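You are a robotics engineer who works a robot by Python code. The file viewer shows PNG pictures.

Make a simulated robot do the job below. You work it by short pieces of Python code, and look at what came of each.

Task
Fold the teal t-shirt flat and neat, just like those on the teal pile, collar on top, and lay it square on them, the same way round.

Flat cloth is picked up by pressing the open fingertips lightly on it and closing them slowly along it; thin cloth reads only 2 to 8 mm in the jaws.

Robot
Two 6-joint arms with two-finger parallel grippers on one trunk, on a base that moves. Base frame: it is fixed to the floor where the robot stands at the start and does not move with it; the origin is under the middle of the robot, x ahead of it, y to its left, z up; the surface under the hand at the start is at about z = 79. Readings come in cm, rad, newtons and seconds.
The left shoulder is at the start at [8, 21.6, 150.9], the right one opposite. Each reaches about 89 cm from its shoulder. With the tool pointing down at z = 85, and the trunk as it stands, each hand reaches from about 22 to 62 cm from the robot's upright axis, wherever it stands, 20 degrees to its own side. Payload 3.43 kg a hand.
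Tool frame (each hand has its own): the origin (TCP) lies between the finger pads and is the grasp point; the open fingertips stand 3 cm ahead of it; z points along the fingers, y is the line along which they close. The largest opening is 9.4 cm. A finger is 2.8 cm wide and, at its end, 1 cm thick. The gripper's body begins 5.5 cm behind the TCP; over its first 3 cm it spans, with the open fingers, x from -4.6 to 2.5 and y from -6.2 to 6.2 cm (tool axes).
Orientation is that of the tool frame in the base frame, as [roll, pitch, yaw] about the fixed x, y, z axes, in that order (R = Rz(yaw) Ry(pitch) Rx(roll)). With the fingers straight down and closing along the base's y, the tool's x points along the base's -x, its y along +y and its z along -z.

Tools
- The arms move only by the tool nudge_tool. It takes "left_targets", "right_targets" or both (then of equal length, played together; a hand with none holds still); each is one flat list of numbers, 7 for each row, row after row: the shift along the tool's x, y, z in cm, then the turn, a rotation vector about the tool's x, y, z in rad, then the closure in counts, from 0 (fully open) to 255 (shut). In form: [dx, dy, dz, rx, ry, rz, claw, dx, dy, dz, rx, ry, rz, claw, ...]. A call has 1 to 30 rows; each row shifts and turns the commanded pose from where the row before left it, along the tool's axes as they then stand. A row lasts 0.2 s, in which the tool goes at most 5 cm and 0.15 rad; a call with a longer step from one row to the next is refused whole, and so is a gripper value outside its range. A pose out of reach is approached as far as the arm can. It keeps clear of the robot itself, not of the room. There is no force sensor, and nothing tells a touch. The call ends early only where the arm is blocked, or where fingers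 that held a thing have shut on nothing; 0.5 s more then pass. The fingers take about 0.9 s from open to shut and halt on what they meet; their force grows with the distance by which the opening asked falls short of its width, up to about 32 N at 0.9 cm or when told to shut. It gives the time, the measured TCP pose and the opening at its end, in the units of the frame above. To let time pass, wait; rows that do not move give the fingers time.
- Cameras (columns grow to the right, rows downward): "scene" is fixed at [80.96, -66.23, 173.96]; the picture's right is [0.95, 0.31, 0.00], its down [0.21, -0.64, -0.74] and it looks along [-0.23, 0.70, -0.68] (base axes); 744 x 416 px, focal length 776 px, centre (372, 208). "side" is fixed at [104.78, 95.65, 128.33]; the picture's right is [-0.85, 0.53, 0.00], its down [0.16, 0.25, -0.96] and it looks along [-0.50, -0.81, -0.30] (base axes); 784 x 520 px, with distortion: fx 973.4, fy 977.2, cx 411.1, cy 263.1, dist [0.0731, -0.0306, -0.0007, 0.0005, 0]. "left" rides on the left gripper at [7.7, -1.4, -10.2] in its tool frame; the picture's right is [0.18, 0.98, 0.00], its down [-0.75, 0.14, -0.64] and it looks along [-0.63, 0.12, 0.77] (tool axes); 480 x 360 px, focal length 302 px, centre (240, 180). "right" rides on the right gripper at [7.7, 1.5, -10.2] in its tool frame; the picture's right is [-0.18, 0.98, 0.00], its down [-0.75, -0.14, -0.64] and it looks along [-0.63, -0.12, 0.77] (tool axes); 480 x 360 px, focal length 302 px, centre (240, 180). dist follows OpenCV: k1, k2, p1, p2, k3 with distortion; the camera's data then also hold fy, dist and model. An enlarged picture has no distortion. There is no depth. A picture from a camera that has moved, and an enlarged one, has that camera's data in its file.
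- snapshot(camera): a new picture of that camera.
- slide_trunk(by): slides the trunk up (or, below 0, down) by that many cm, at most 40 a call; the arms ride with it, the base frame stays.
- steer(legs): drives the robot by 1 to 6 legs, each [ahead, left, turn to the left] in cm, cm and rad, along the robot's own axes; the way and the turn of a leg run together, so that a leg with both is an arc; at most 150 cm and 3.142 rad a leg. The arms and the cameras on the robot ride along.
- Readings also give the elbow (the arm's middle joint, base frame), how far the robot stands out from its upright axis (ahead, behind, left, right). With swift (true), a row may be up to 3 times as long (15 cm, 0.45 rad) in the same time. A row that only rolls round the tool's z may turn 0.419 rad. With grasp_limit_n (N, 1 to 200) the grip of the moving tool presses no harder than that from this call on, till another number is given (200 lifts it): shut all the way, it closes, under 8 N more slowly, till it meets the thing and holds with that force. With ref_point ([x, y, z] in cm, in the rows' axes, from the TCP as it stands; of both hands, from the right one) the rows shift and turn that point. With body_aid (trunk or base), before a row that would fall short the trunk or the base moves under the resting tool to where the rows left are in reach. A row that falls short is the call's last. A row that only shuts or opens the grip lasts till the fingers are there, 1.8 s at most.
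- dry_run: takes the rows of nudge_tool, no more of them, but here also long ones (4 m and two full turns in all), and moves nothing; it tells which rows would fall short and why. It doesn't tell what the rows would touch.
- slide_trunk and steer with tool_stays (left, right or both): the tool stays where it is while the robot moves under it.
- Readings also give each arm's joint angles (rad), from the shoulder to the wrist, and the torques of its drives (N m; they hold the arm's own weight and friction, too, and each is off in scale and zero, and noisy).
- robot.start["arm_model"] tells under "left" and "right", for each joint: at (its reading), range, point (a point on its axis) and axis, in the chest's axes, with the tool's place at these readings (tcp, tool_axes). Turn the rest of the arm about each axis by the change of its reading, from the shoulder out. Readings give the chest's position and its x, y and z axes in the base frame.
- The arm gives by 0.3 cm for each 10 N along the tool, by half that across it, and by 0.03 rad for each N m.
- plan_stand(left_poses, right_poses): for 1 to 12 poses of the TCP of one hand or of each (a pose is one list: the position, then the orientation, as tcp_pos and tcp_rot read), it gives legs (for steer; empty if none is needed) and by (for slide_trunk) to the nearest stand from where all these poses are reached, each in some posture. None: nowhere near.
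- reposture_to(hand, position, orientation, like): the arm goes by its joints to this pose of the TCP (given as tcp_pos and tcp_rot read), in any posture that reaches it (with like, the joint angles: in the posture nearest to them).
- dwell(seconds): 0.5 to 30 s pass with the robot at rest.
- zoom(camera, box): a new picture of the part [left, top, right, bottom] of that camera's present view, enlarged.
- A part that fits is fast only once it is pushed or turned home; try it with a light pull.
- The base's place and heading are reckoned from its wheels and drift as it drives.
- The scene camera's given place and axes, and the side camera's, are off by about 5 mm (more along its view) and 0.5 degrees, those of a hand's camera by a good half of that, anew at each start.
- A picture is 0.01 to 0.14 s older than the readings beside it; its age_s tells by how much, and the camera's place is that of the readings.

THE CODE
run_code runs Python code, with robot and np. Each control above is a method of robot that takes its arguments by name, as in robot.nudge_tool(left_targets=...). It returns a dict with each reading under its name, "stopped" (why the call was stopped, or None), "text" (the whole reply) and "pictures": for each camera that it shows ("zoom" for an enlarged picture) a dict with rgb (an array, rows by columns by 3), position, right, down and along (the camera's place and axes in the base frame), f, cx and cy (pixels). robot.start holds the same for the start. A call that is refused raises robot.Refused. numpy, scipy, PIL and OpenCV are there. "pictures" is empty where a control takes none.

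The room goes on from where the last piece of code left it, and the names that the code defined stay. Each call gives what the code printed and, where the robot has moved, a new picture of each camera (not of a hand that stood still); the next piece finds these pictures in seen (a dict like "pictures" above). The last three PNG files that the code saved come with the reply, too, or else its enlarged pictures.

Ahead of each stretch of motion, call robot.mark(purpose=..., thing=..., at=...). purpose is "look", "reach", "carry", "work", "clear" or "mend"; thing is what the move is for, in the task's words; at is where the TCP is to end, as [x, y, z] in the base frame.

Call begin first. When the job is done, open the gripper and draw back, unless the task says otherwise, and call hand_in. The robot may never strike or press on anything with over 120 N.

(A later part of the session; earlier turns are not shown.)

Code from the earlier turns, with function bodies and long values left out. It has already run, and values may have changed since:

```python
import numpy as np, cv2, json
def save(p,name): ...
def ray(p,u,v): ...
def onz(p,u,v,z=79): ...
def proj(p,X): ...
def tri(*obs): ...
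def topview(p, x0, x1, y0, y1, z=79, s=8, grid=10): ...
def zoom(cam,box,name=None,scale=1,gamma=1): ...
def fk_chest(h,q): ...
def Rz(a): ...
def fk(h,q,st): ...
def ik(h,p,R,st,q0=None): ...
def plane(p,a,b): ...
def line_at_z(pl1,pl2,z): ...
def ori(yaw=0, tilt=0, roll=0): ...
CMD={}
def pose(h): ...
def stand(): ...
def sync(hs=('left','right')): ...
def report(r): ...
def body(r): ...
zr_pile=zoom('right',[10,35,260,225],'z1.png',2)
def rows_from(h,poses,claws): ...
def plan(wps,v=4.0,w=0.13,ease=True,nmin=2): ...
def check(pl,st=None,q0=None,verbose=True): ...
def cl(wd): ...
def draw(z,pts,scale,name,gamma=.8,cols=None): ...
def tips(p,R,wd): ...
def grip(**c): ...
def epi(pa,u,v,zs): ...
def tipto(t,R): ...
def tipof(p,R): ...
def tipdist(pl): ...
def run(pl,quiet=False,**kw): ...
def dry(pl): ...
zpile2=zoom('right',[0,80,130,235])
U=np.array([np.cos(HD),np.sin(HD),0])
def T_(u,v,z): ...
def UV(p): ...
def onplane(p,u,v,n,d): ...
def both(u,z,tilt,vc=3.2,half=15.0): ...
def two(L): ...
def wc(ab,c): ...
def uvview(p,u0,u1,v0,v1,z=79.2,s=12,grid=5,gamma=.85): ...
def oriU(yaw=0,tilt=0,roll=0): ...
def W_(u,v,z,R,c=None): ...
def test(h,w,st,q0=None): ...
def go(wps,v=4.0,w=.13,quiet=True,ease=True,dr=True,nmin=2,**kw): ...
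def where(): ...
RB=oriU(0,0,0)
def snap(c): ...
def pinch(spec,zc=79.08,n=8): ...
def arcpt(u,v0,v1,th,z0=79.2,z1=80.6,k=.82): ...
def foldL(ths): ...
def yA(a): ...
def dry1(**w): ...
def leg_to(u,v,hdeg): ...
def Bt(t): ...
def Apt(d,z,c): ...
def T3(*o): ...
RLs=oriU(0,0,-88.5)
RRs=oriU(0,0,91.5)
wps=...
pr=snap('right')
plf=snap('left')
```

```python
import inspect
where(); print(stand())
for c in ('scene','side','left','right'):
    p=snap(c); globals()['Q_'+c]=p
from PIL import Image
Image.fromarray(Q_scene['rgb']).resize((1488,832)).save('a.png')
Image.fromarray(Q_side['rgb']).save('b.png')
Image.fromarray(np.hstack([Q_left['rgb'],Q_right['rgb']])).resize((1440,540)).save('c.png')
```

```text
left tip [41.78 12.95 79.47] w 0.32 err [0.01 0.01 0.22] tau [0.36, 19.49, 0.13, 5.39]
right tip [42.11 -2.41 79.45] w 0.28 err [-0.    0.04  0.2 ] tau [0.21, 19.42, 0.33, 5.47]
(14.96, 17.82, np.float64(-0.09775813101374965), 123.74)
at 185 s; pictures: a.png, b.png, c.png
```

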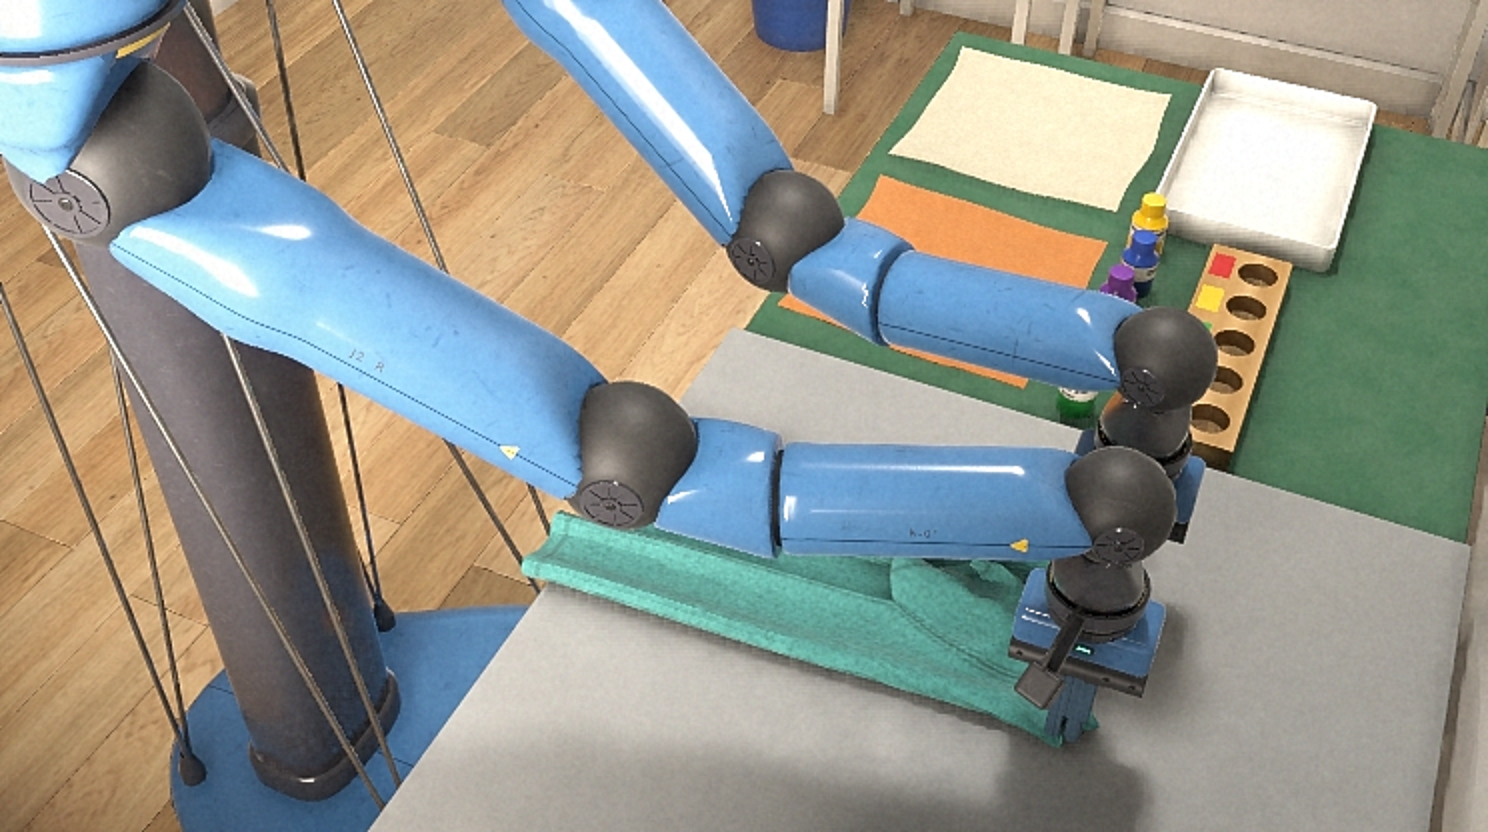

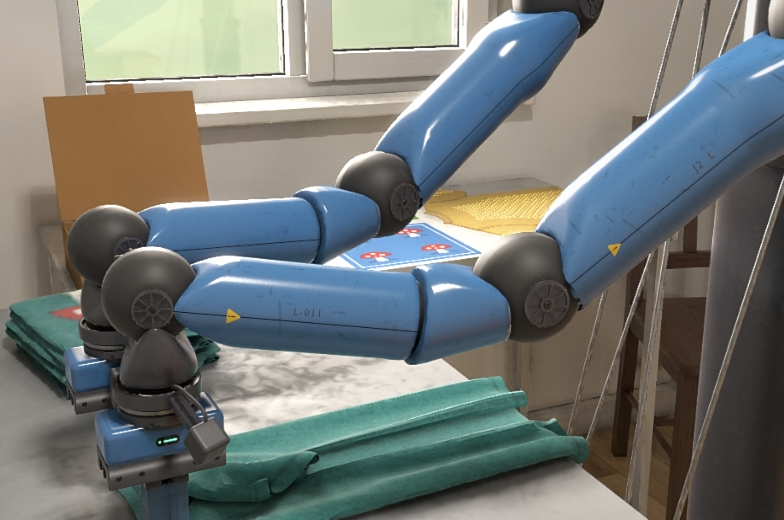

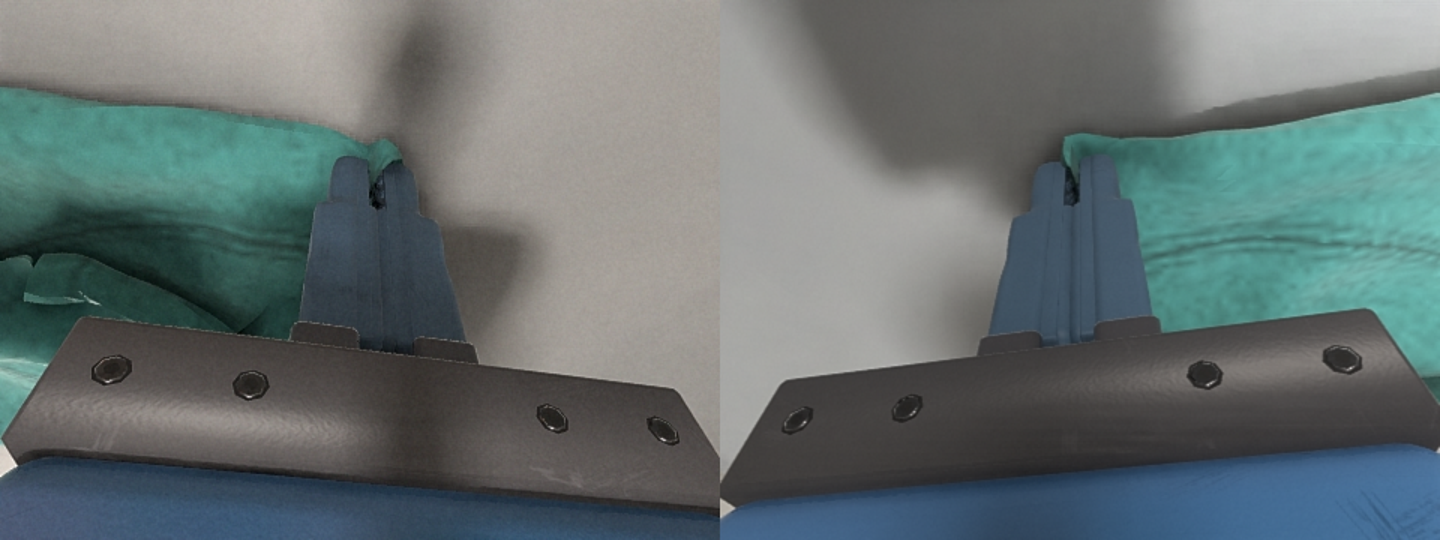

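```python
def RL_(t,y=0): return oriU(y,t,-90+1.5-y*0) if False else oriU(1.5+y,t,-90)
def RR_(t,y=0): return oriU(1.5+y,t,90)
print(np.abs(RL_(0)-RLs).max(),np.abs(RR_(0)-RRs).max())
# strip frame: point at distance along the strip axis
ax=np.array([np.cos(np.radians(1.5)),np.sin(np.radians(1.5))])
L0=np.array([41.78,12.95]);R0=np.array([42.11,-2.41])
def pair(d,h,t,c=None,dv=0):
    l=L0+d*ax;r=R0+d*ax
    return W_(l[0],l[1]+dv,79+h,RL_(t),c),W_(r[0],r[1]+dv,79+h,RR_(t),c)
def both(L): 
    P=[pair(*a) for a in L];return {'left':[p[0] for p in P],'right':[p[1] for p in P]}
# feasibility of the later stages
s0=stand()
for axu in(-42,-46,-50):
  for cz in(123.7,135):
    c=T_(axu-.2,2.4,0);st=(c[0],c[1],s0[2],cz)
    print(axu,cz)
    for d,h,t in[(-29,12,35),(-41,2,60),(-47,1,70),(-42,.5,70)]:
        l,r=pair(d,h,t);a=test('left',l,st);b=test('right',r,st)
        print('  ',d,h,t,a[0].round(2),a[1],b[1],a[2].round(0))
robot.mark(purpose='work',thing='teal t-shirt',at=[float(x) for x in pair(-41,2,60)[0][0]])
go(both([(-2.8,4,8)]),v=2.0)
where()
Qs=snap('scene');Ql=snap('left');Qr=snap('right')
z=zoom('scene',(430,250,630,400),'a.png',1.5,.8)
z=zoom('side',(60,380,300,520),'b.png',1.5,.7)
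Image.fromarray(np.hstack([Ql['rgb'],Qr['rgb']])).resize((1440,540)).save('c.png')
```

```text
3.469446951953614e-16 1.1102230246251565e-16
-42 123.7
   -29 12 35 [-0.35  0.22  0.    2.18 -0.22 -1.82 -1.32] 0.0 0.0 [-23.  20.  89.]
   -41 2 60 [-0.71 -0.45  0.    2.24 -0.75 -1.03 -0.7 ] 0.0 0.0 [-44.  32.  89.]
   -47 1 70 [-1.07 -0.59  0.    2.17 -1.18 -1.13 -0.18] 0.0 0.0 [-42.  39.  92.]
   -42 0.5 70 [-0.82 -0.51  0.    2.11 -1.09 -0.91 -0.33] 0.0 0.0 [-44.  34.  90.]
-42 135
   -29 12 35 [-0.35  0.06  0.    1.99 -0.21 -1.47 -1.24] 0.0 0.0 [-29.  22.  99.]
   -41 2 60 [-0.71 -0.43  0.    1.87 -0.95 -0.79 -0.37] 0.0 0.0 [-43.  32. 101.]
   -47 1 70 [-1.07 -0.51  0.    1.76 -1.35 -1.03  0.17] 0.0 0.0 [-41.  37. 102.]
   -42 0.5 70 [-0.82 -0.43  0.    1.7  -1.37 -0.8   0.09] 0.0 0.0 [-42.  33. 101.]
-46 123.7
   -29 12 35 [-0.31  0.31  0.    2.05 -0.2  -1.77 -1.33] 0.0 0.0 [-24.  20.  90.]
   -41 2 60 [-0.59 -0.36  0.    2.18 -0.65 -0.98 -0.82] 0.0 0.0 [-46.  29.  88.]
   -47 1 70 [-0.86 -0.53  0.    2.14 -1.11 -0.95 -0.31] 0.0 0.0 [-48.  35.  91.]
   -42 0.5 70 [-0.67 -0.42  0.    2.06 -1.   -0.8  -0.47] 0.0 0.0 [-47.  31.  89.]
-46 135
   -29 12 35 [-0.31  0.15  0.    1.87 -0.19 -1.44 -1.26] 0.0 0.0 [-29.  21. 100.]
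   -41 2 60 [-0.59 -0.34  0.    1.81 -0.87 -0.72 -0.5 ] 0.0 0.0 [-45.  29. 100.]
   -47 1 70 [-0.86 -0.45  0.    1.73 -1.36 -0.84  0.09] 0.0 0.0 [-46.  33. 101.]
   -42 0.5 70 [-0.67 -0.36  0.    1.65 -1.35 -0.67  0.01] 0.0 0.0 [-45.  30. 100.]
-50 123.7
   -29 12 35 [-0.28  0.39  0.    1.92 -0.18 -1.72 -1.34] 0.0 0.0 [-26.  19.  92.]
   -41 2 60 [-0.51 -0.26  0.    2.1  -0.57 -0.95 -0.92] 0.0 0.0 [-47.  27.  88.]
   -47 1 70 [-0.71 -0.44  0.    2.09 -1.01 -0.84 -0.45] 0.0 0.0 [-52.  32.  89.]
   -42 0.5 70 [-0.57 -0.33  0.    2.   -0.9  -0.73 -0.59] 0.0 0.0 [-49.  28.  88.]
-50 135
   -29 12 35 [-0.28  0.25  0.    1.73 -0.18 -1.4  -1.28] 0.0 0.0 [-30.  20. 101.]
   -41 2 60 [-0.51 -0.25  0.    1.74 -0.79 -0.67 -0.62] 0.0 0.0 [-47.  27.  99.]
   -47 1 70 [-0.71 -0.38  0.    1.68 -1.34 -0.7   0.  ] 0.0 0.0 [-50.  30. 100.]
   -42 0.5 70 [-0.57 -0.27  0.    1.59 -1.32 -0.57 -0.07] 0.0 0.0 [-47.  27.  99.]
left tip [39.01 12.94 82.93] w 0.28 err [ 0.03  0.06 -0.07] tau [0.83, 20.36, 0.14, 7.08]
right tip [39.27 -2.46 82.94] w 0.28 err [-0.03  0.03 -0.06] tau [0.59, 19.34, 0.5, 6.44]
at 186 s; pictures: scene, right, left, side, a.png, b.png, c.png
```

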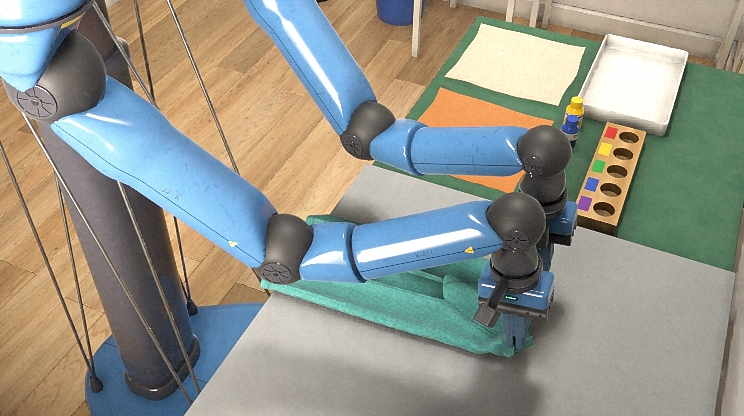

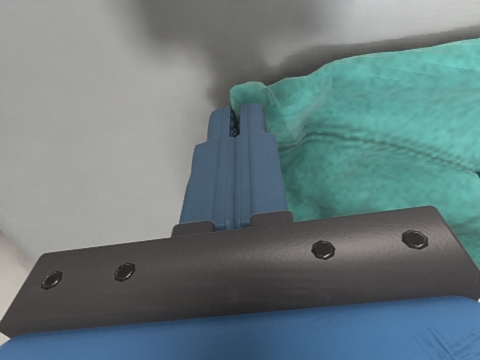

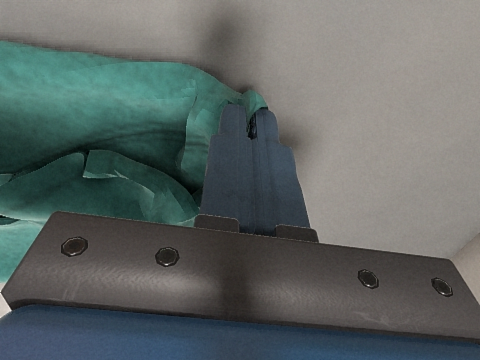

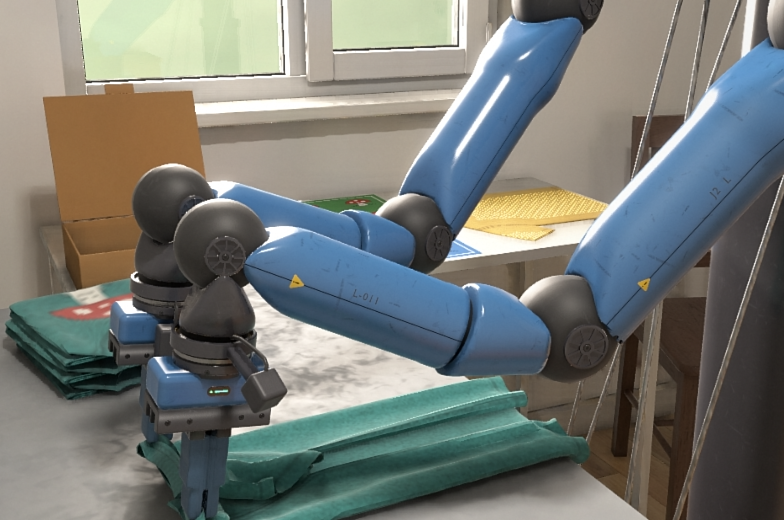

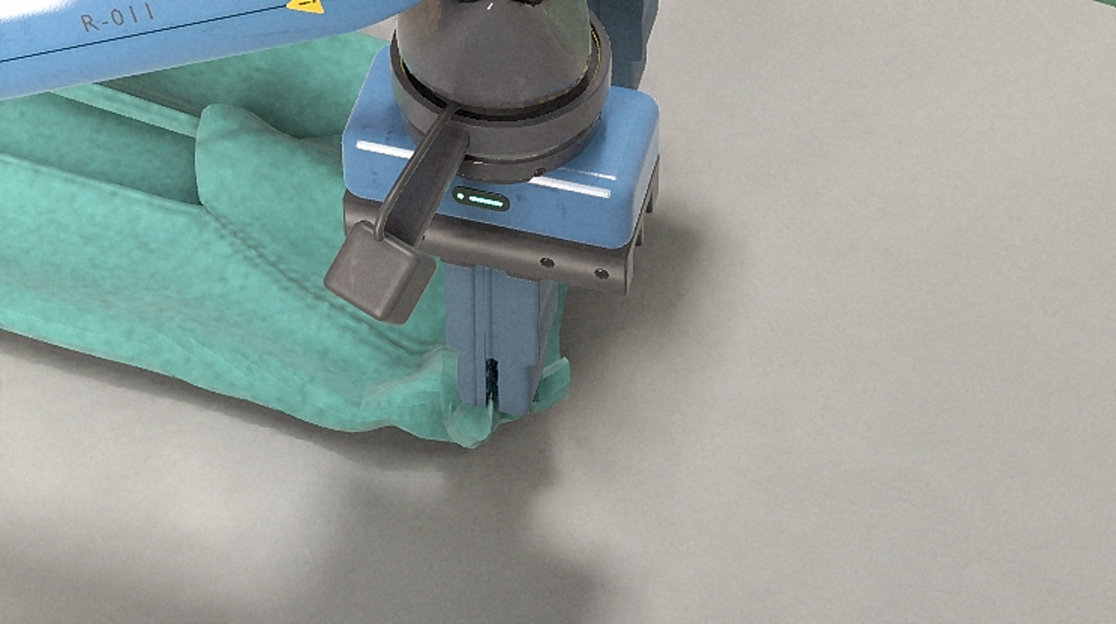

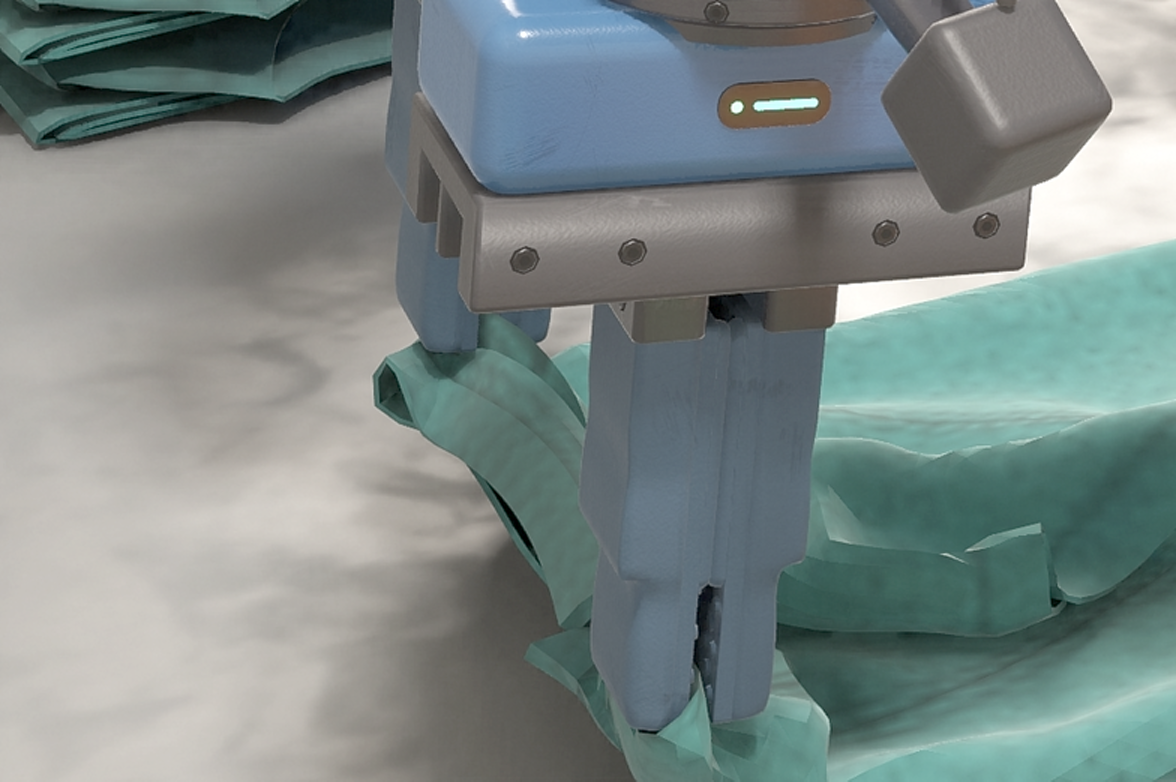

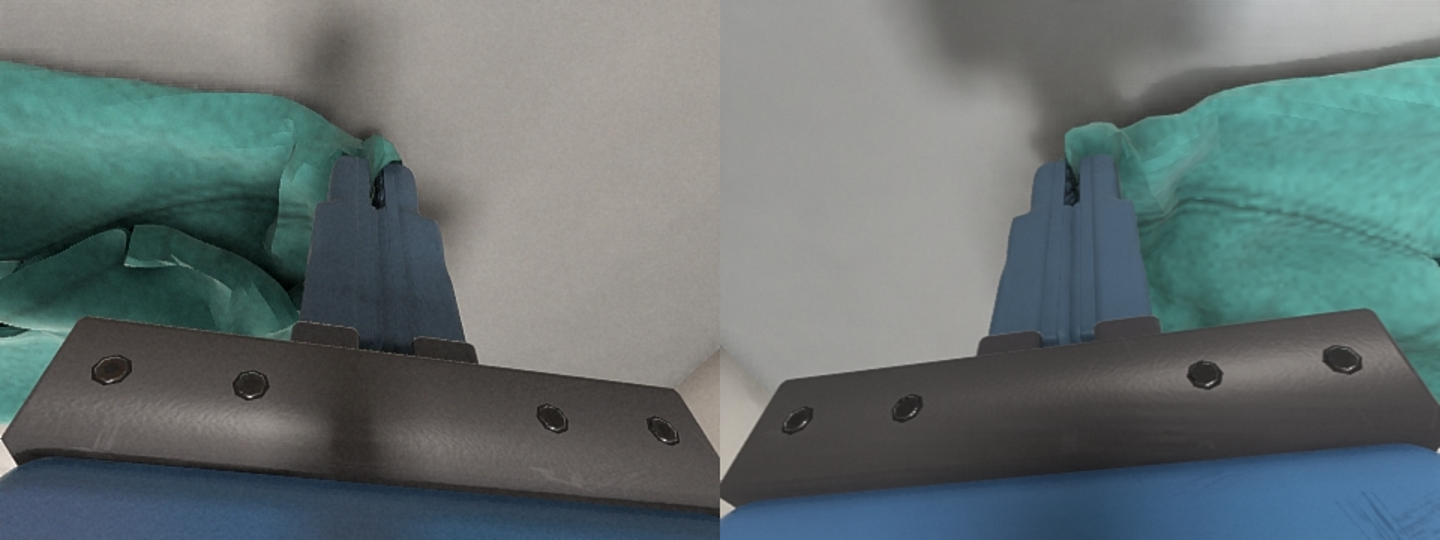

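```python
w=both([(-5,8,15),(-8,11.5,25)])
pl=plan(w,v=2.5);check(pl)
go(w,v=2.5)
where()
Qs=snap('scene');Qd=snap('side')
print(leg_to(-46.5,1.85,0))
z=zoom('side',(60,300,420,520),'b.png',1.3,.7)
```

```text
left rows 5 worst 0.0 dq 0.14 min elbow z 92.0 qend [-0.27  0.41  0.    1.95 -0.13 -1.93 -1.35]
right rows 5 worst 0.0 dq 0.14 min elbow z 92.7 qend [-0.37  0.45  0.    1.88 -0.15 -1.91 -1.31]
arm gap 15.4
left tip [33.74 12.78 90.42] w 0.28 err [-0.04  0.05 -0.08] tau [0.75, 16.14, 0.17, 6.36]
right tip [34.12 -2.65 90.49] w 0.28 err [ 0.01 -0.04 -0.01] tau [-0.13, 14.62, 0.67, 6.49]
[-21.093973726952328, -0.5656116238757553, 0.0012615618883175528]
at 188 s; pictures: scene, right, left, side, b.png
```

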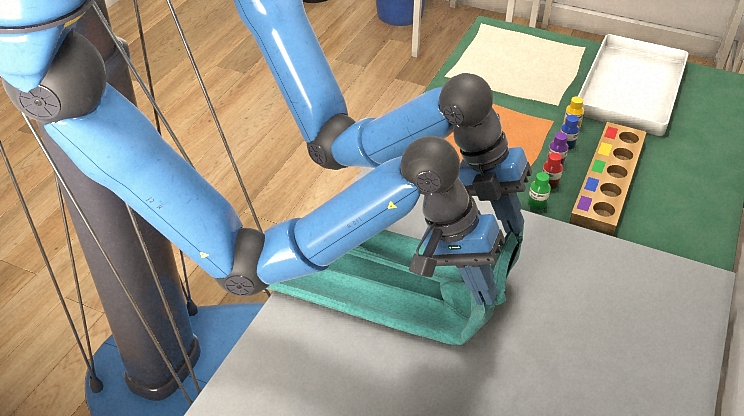

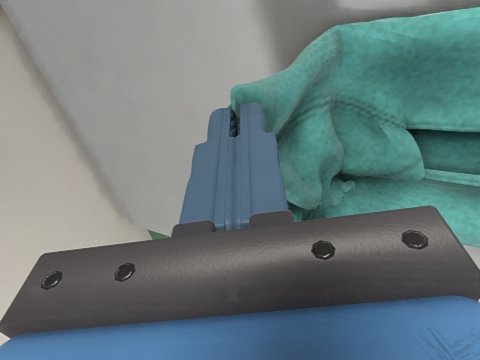

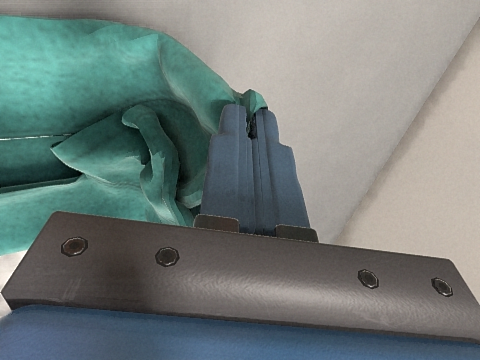

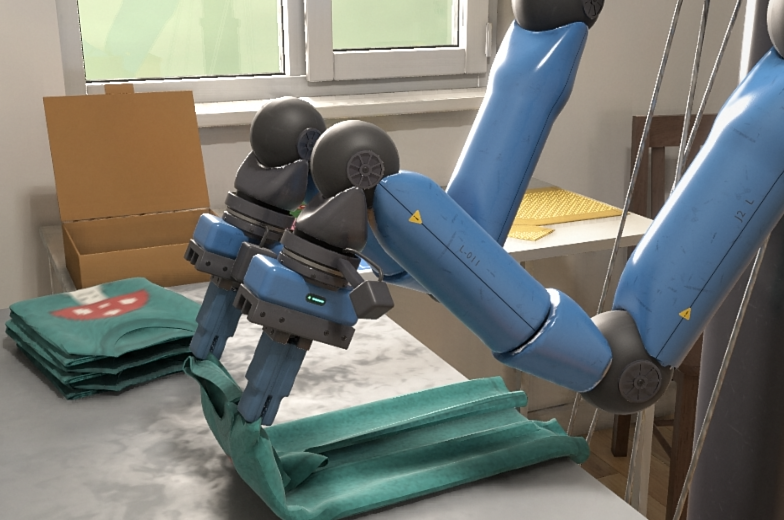

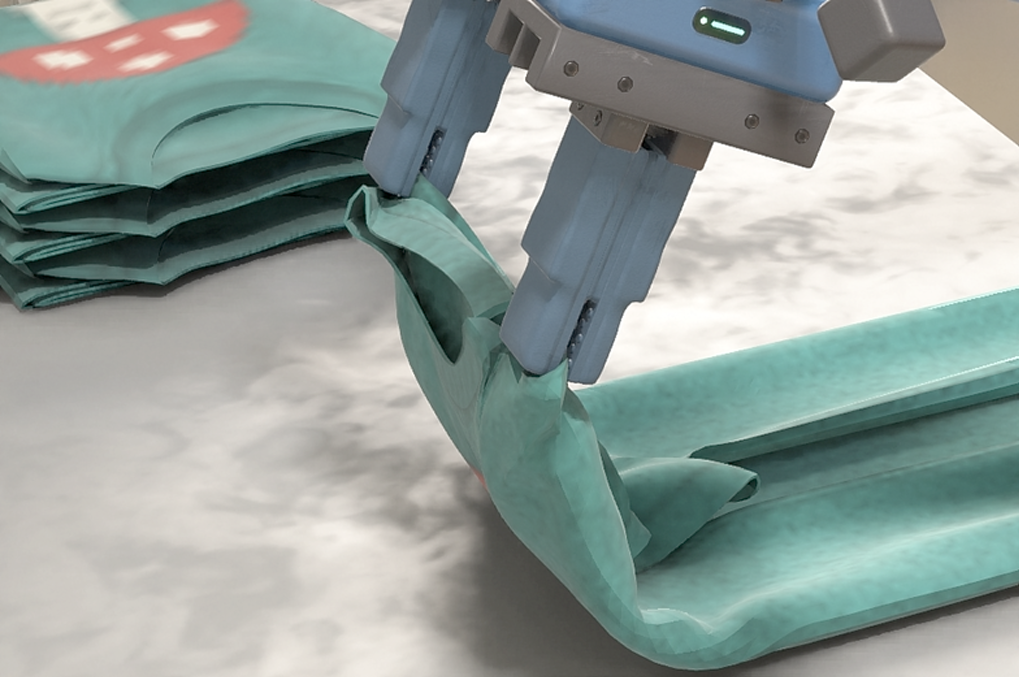

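```python
body(robot.steer(legs=[[-20.0,-0.55,0.0]]))
where()
Qs=snap('scene');Qd=snap('side')
z=zoom('side',(220,300,620,520),'b.png',1.3,.7)
z=zoom('scene',(240,180,540,380),'a.png',1.3,.8)
```

```text
t 190.3 stopped None base [-4.97, 19.45, -0.1] chest z 123.73
  left [53.77, 23.74, 93.12] [2.705, -0.002, 1.489] w 0.28 err [0. 0. 0.] q [-0.271, 0.407, 0.0, 1.948, -0.129, -1.93, -1.354] tau [0.65, 15.63, 0.09, 6.45, -0.26, 0.44, -0.06]
  right [52.57, 8.36, 93.2] [-2.709, 0.005, -1.642] w 0.28 err [0. 0. 0.] q [-0.368, 0.45, 0.0, 1.878, -0.145, -1.913, -1.306] tau [0.33, 15.27, 0.49, 5.78, -0.22, 0.42, -0.04]
left tip [13.72 12.14 90.4 ] w 0.28 err [0. 0. 0.] tau [0.65, 15.63, 0.09, 6.45]
right tip [14.01 -3.26 90.48] w 0.28 err [0. 0. 0.] tau [0.33, 15.27, 0.49, 5.78]
at 191 s; pictures: scene, right, left, side, b.png, a.png
```

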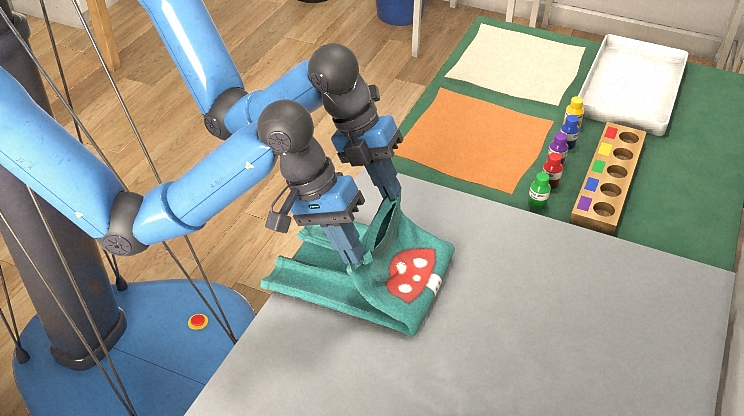

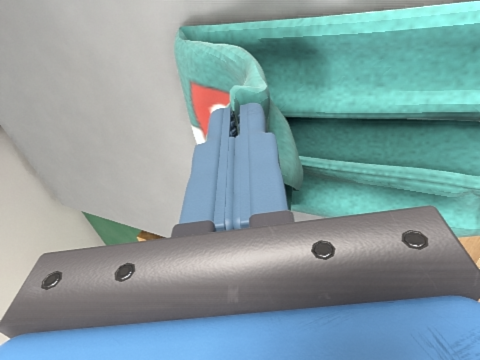

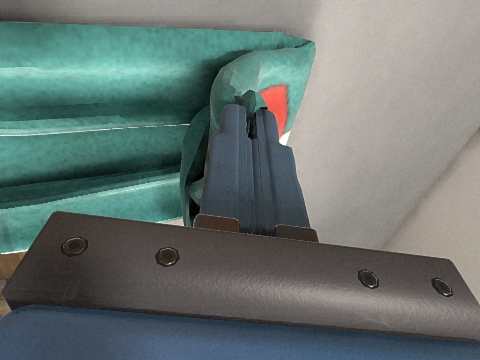

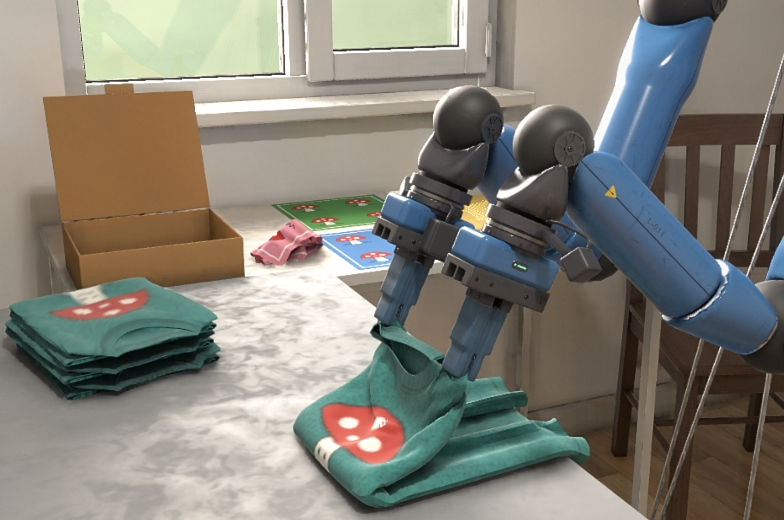

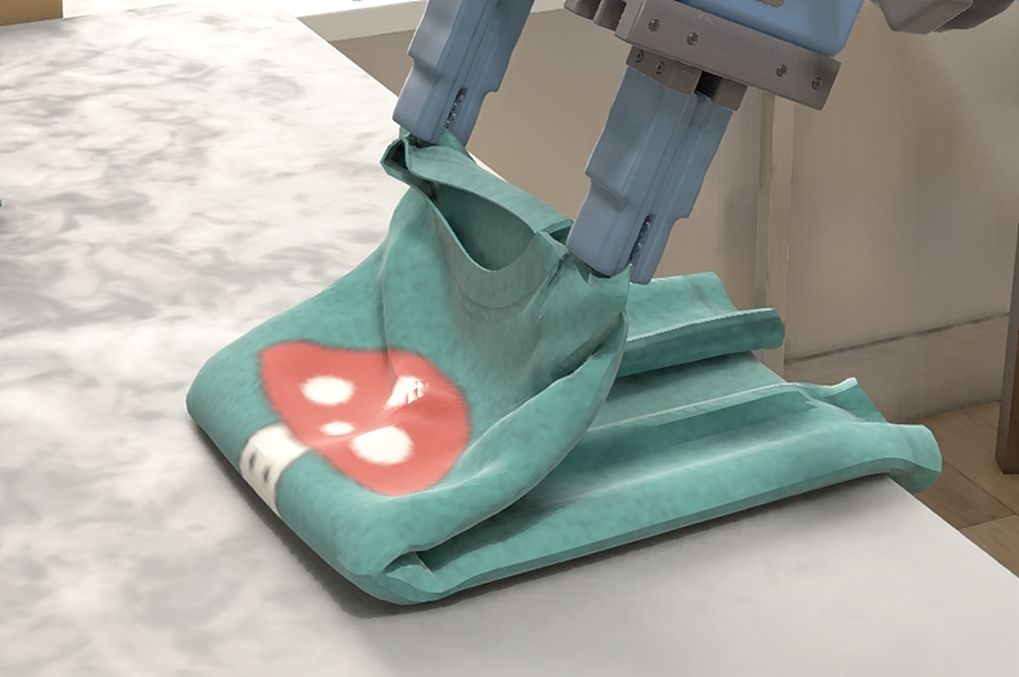

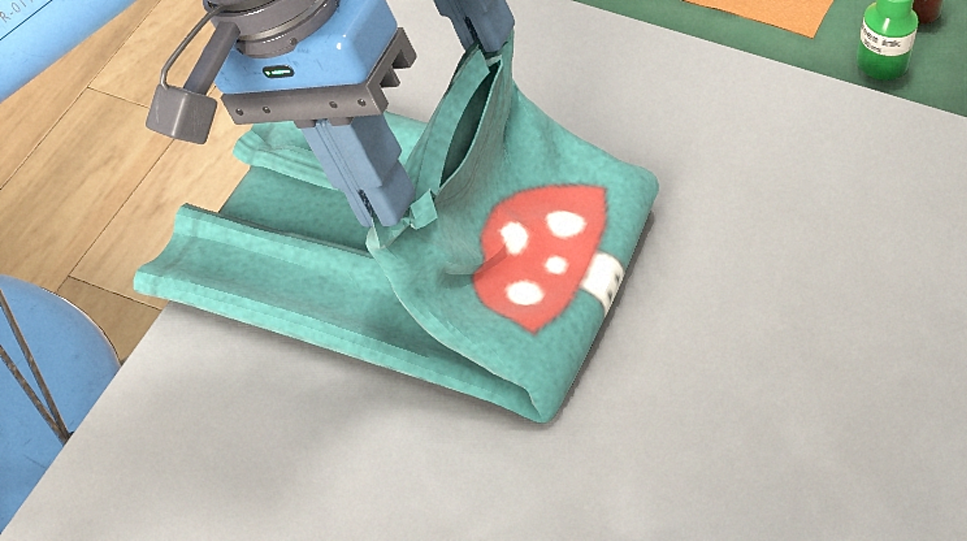

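```python
zs=z
zd=zoom('side',(220,300,620,520))
im=uvview(zs,-8,30,-12,20,z=80.0,s=22,grid=2)
im2=uvview(zd,-8,30,-12,20,z=80.0,s=22,grid=2)
save(np.hstack([im,im2]),'a.png')
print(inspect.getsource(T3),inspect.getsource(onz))
```

```text
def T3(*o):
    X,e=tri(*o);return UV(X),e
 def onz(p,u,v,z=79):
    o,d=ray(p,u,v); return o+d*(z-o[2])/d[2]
at 191 s; pictures: a.png
```

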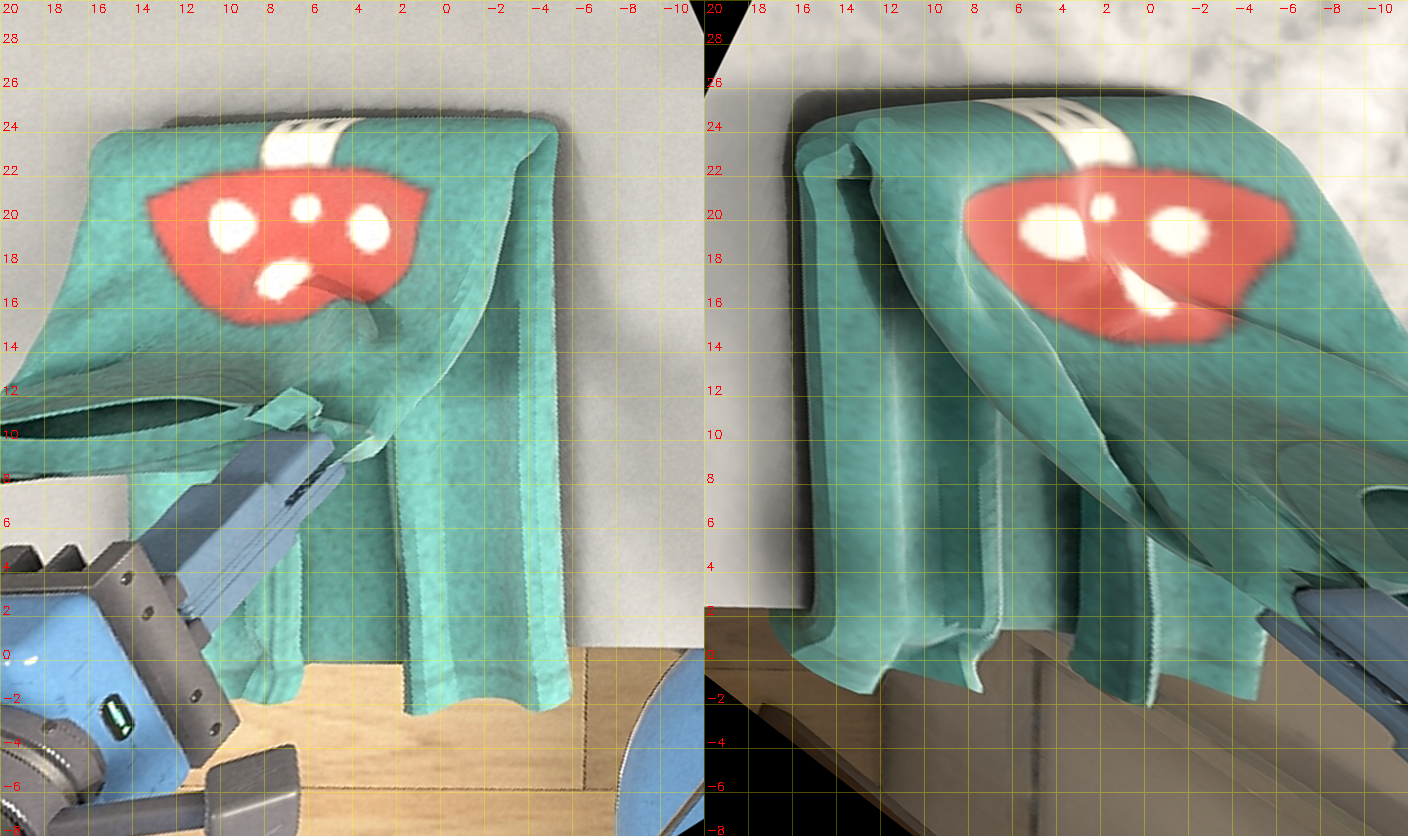

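```python
w=both([(-32.5,8.3,40),(-36.5,5.0,52),(-38.8,3.4,58)])
pl=plan(w,v=2.0);check(pl)
go(w,v=2.0)
where()
Qs=snap('scene');Qd=snap('side');Ql=snap('left');Qr=snap('right')
zd=zoom('side',(280,330,640,520),'b.png',1.3,.7)
zs=zoom('scene',(220,190,490,370),'a.png',1.3,.8)
im=uvview(zs,-8,30,-12,20,z=81.0,s=22,grid=2)
im2=uvview(zd,-8,30,-12,20,z=81.0,s=22,grid=2)
save(np.hstack([im,im2]),'c.png')
```

```text
left rows 9 worst 0.0 dq 0.13 min elbow z 87.3 qend [-0.53 -0.31  0.    2.21 -0.55 -1.04 -0.95]
right rows 9 worst 0.0 dq 0.12 min elbow z 87.3 qend [-0.64 -0.24  0.    2.15 -0.59 -1.08 -0.9 ]
arm gap 15.4
left tip [ 2.98 11.86 82.41] w 0.28 err [-0.03 -0.07  0.01] tau [0.03, 4.33, 0.09, 8.06]
right tip [ 3.3  -3.36 82.34] w 0.28 err [-0.02  0.05 -0.06] tau [0.55, 4.81, 0.23, 7.55]
at 194 s; pictures: scene, right, left, side, b.png, a.png, c.png
```

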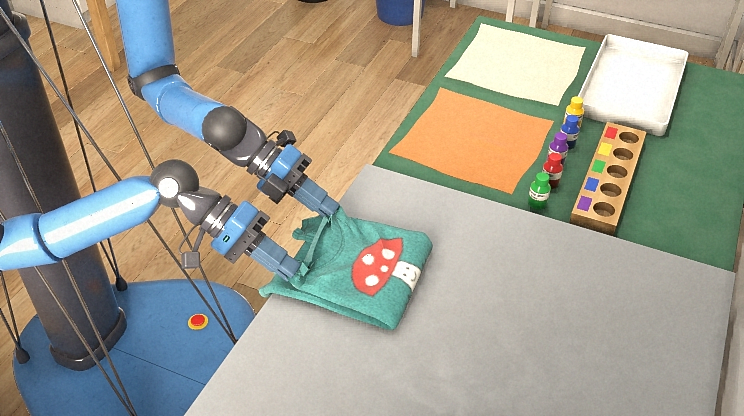

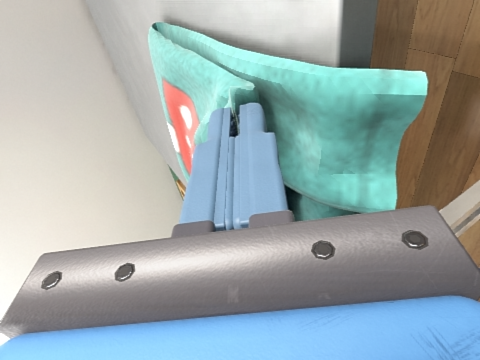

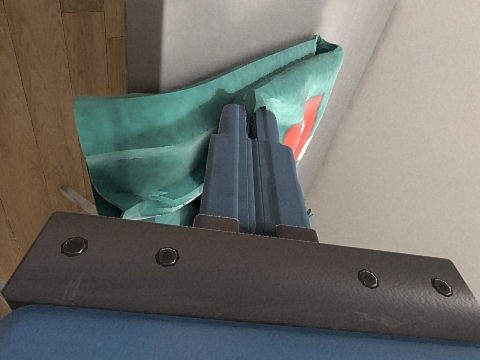

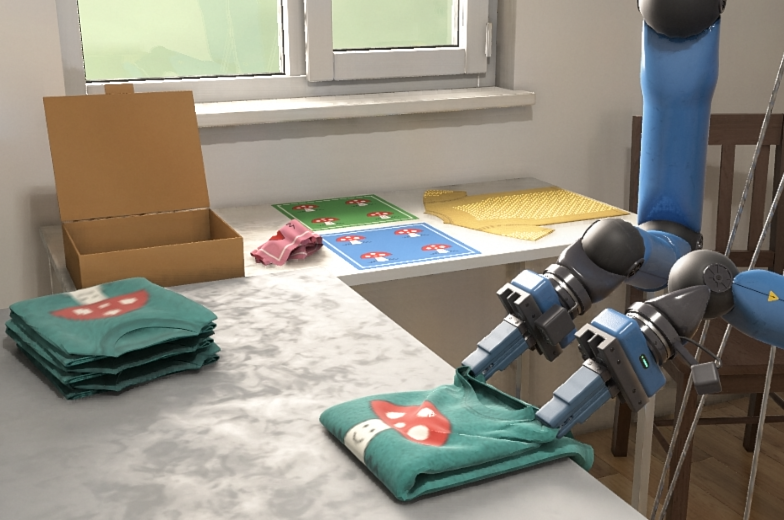

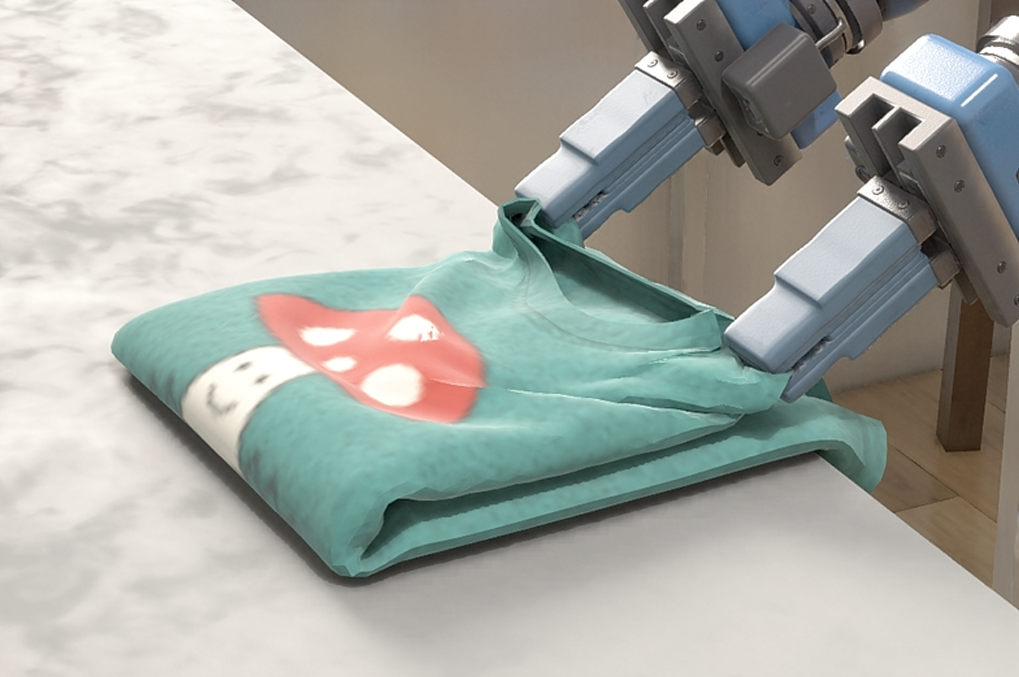

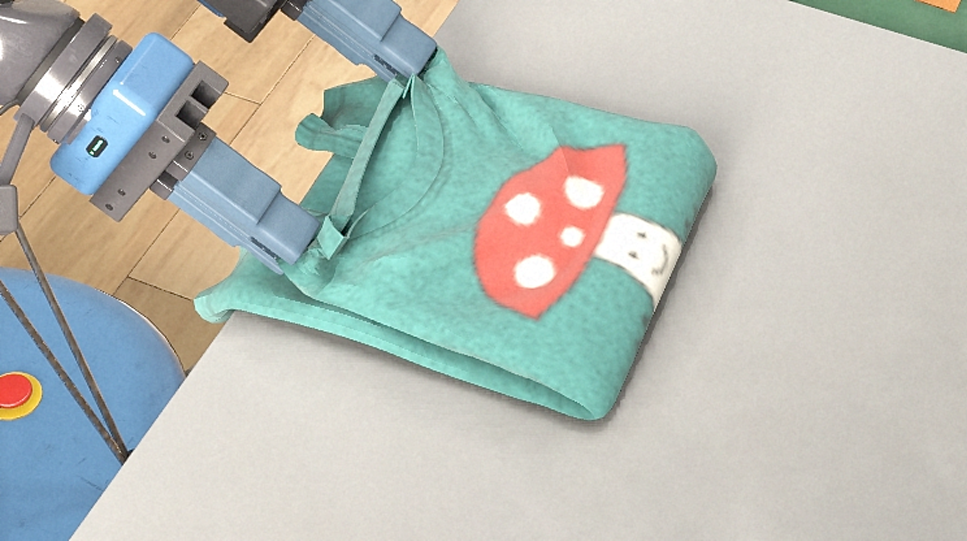

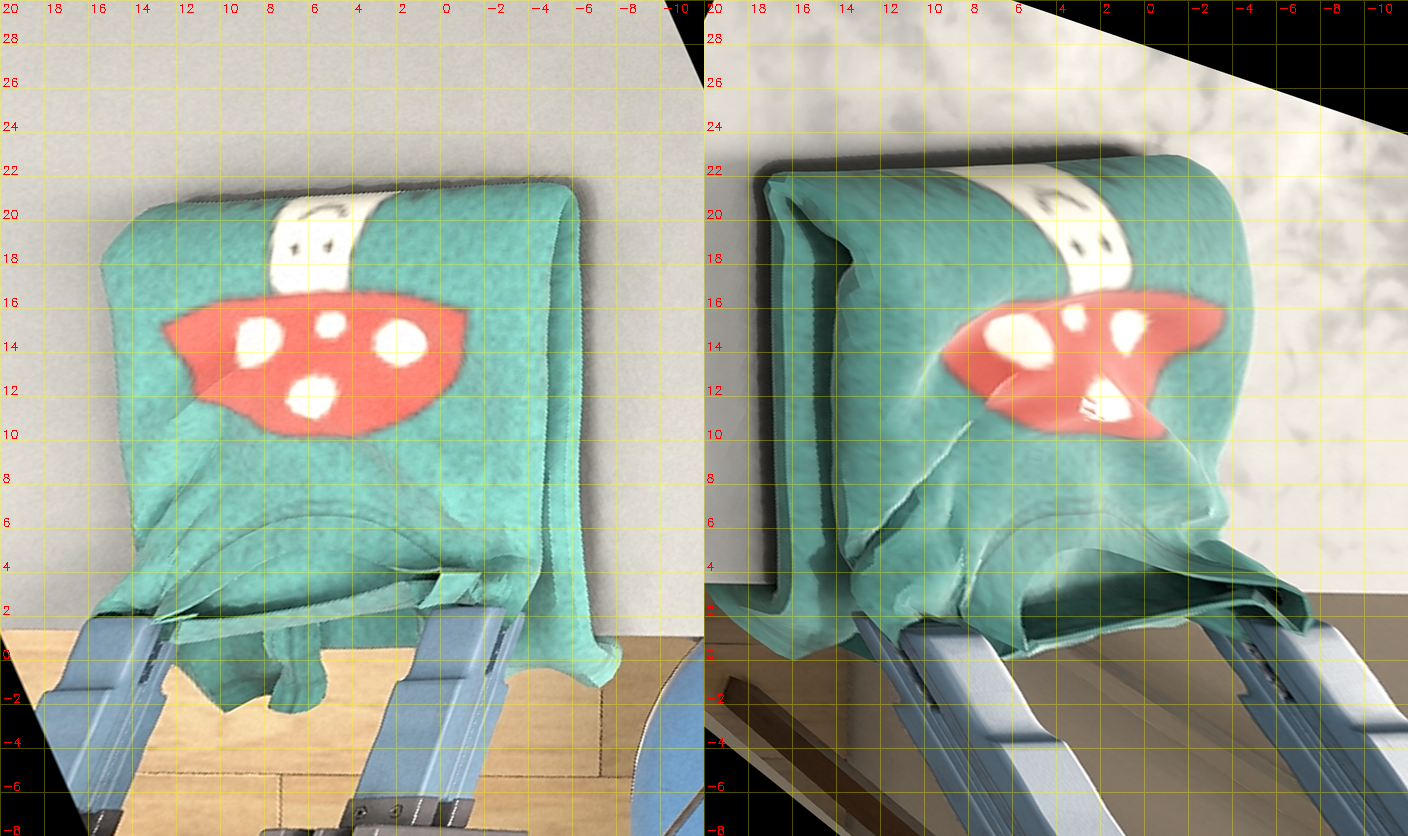

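```python
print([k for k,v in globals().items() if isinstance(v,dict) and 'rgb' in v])
za=zoom('scene',(245,205,365,315),'a.png',1.6,.75)
zb=zoom('side',(490,385,620,490),'b.png',1.5,.6)
print(za['rgb'].shape,zb['rgb'].shape)
zl=zoom('left',(40,60,280,240));zr=zoom('right',(220,40,460,220))
print(zl['rgb'].shape)
save((255*(np.hstack([zl['rgb'],zr['rgb']])/255.)**.75).astype(np.uint8),'c.png')
```

```text
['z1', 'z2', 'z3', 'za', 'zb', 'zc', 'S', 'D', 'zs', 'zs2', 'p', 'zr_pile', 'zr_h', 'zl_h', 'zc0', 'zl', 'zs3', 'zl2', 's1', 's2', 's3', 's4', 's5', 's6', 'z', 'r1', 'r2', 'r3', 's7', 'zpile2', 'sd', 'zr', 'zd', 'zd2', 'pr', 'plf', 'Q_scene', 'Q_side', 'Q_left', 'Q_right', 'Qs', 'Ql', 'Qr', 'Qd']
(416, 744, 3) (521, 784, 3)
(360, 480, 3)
at 198 s; pictures: a.png, b.png, c.png
```

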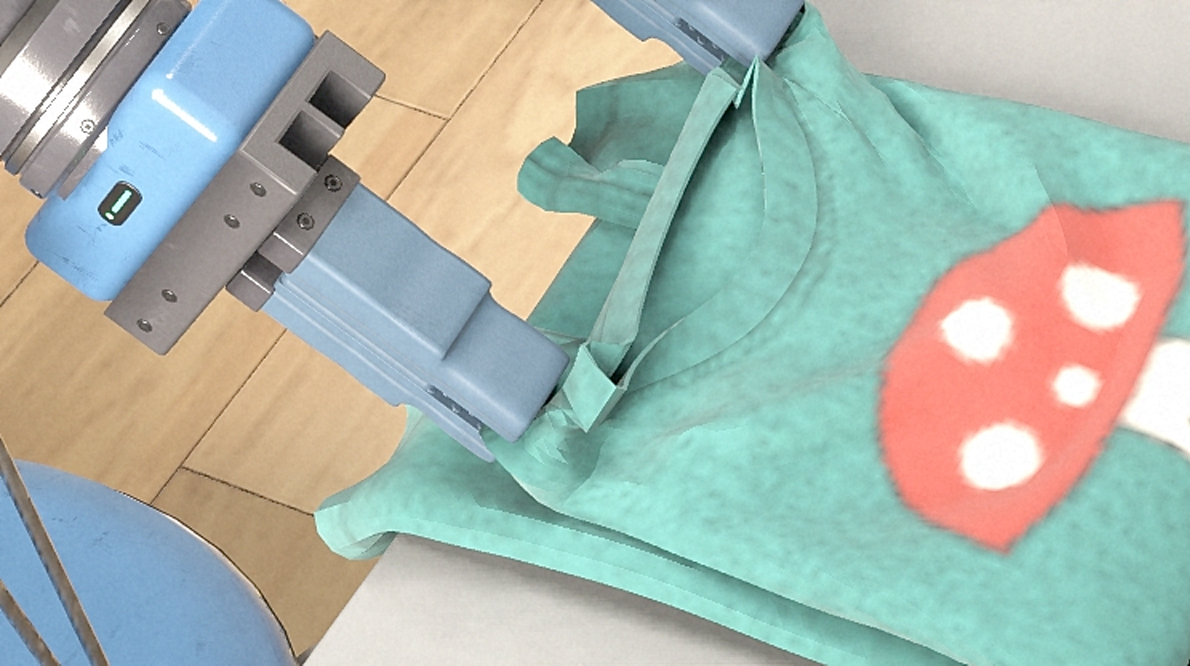

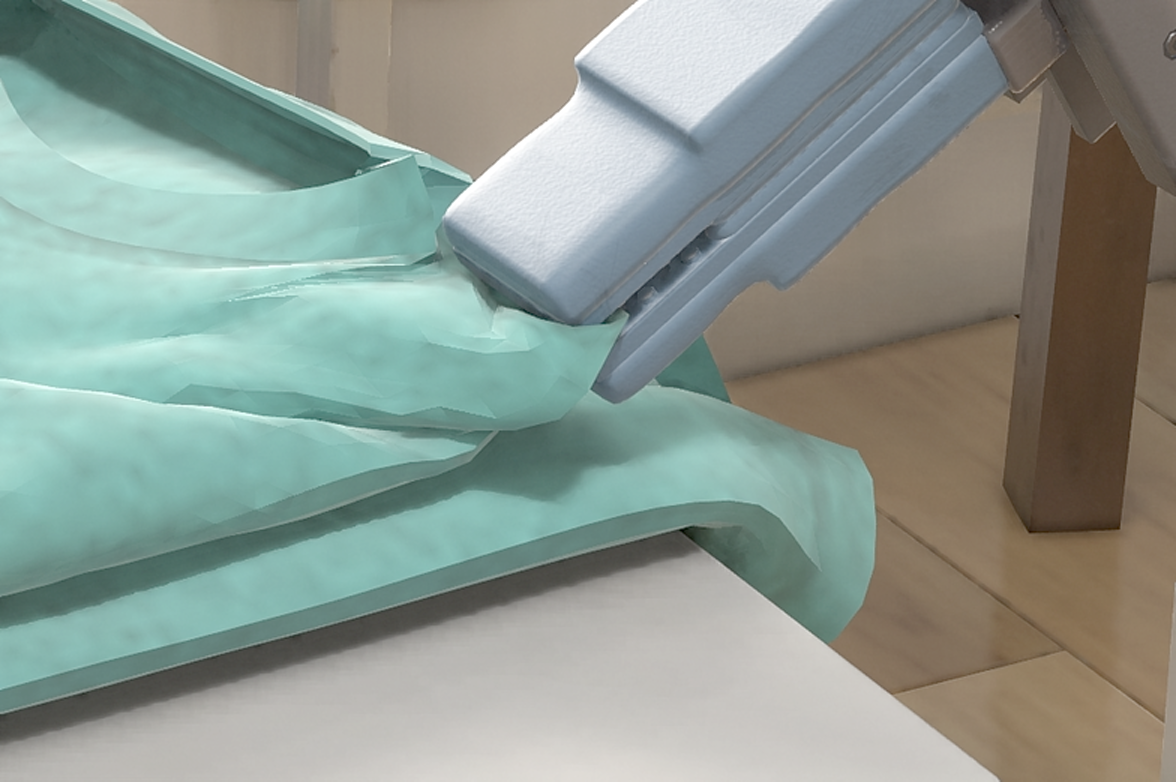

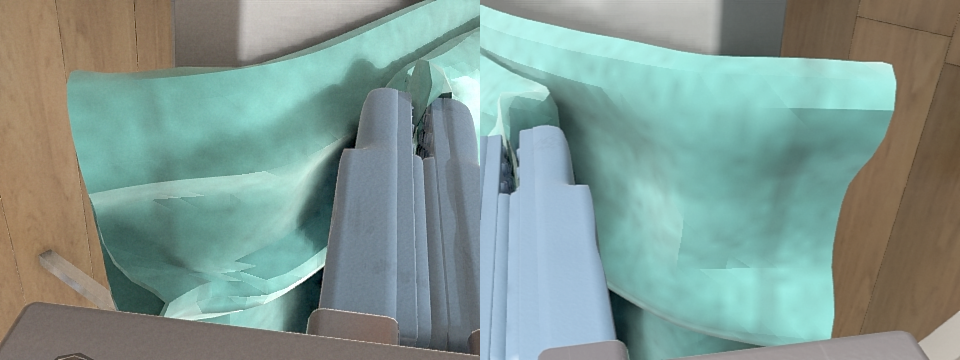

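```python
print('R hem corner',T3((za,318/1.6,515/1.6),(zr,410,66)))
print('L hem corner',T3((zb,872/1.5,500/1.5),(zl,72,72)))
print('table edge from hand cams',UV(onz(zl,238,30,79)),UV(onz(zr,722-480,30,79)))
for nm,pp in(('zr_pile',zr_pile),('zpile2',zpile2)):
    print(nm,pp['position'])
im=topview(zpile2,58,92,-44,-8,84.2,20,2)
save(im,'a.png')
im=topview(zr_pile,58,92,-44,-8,84.2,20,2)
save(im,'b.png')
zp=zoom('side',(0,255,230,405),'c.png',1.5,.7)
```

```text
R hem corner (array([-2.6 , -5.76, 78.02]), [0.5, 0.5])
L hem corner (array([-2.56, 13.34, 78.23]), [0.22, 0.22])
table edge from hand cams [ 0.77 13.95 79.  ] [ 0.02 -6.66 79.  ]
zr_pile [ 55.58  -7.65 115.61]
zpile2 [ 74.37  13.43 143.53]
at 199 s; pictures: a.png, b.png, c.png
```

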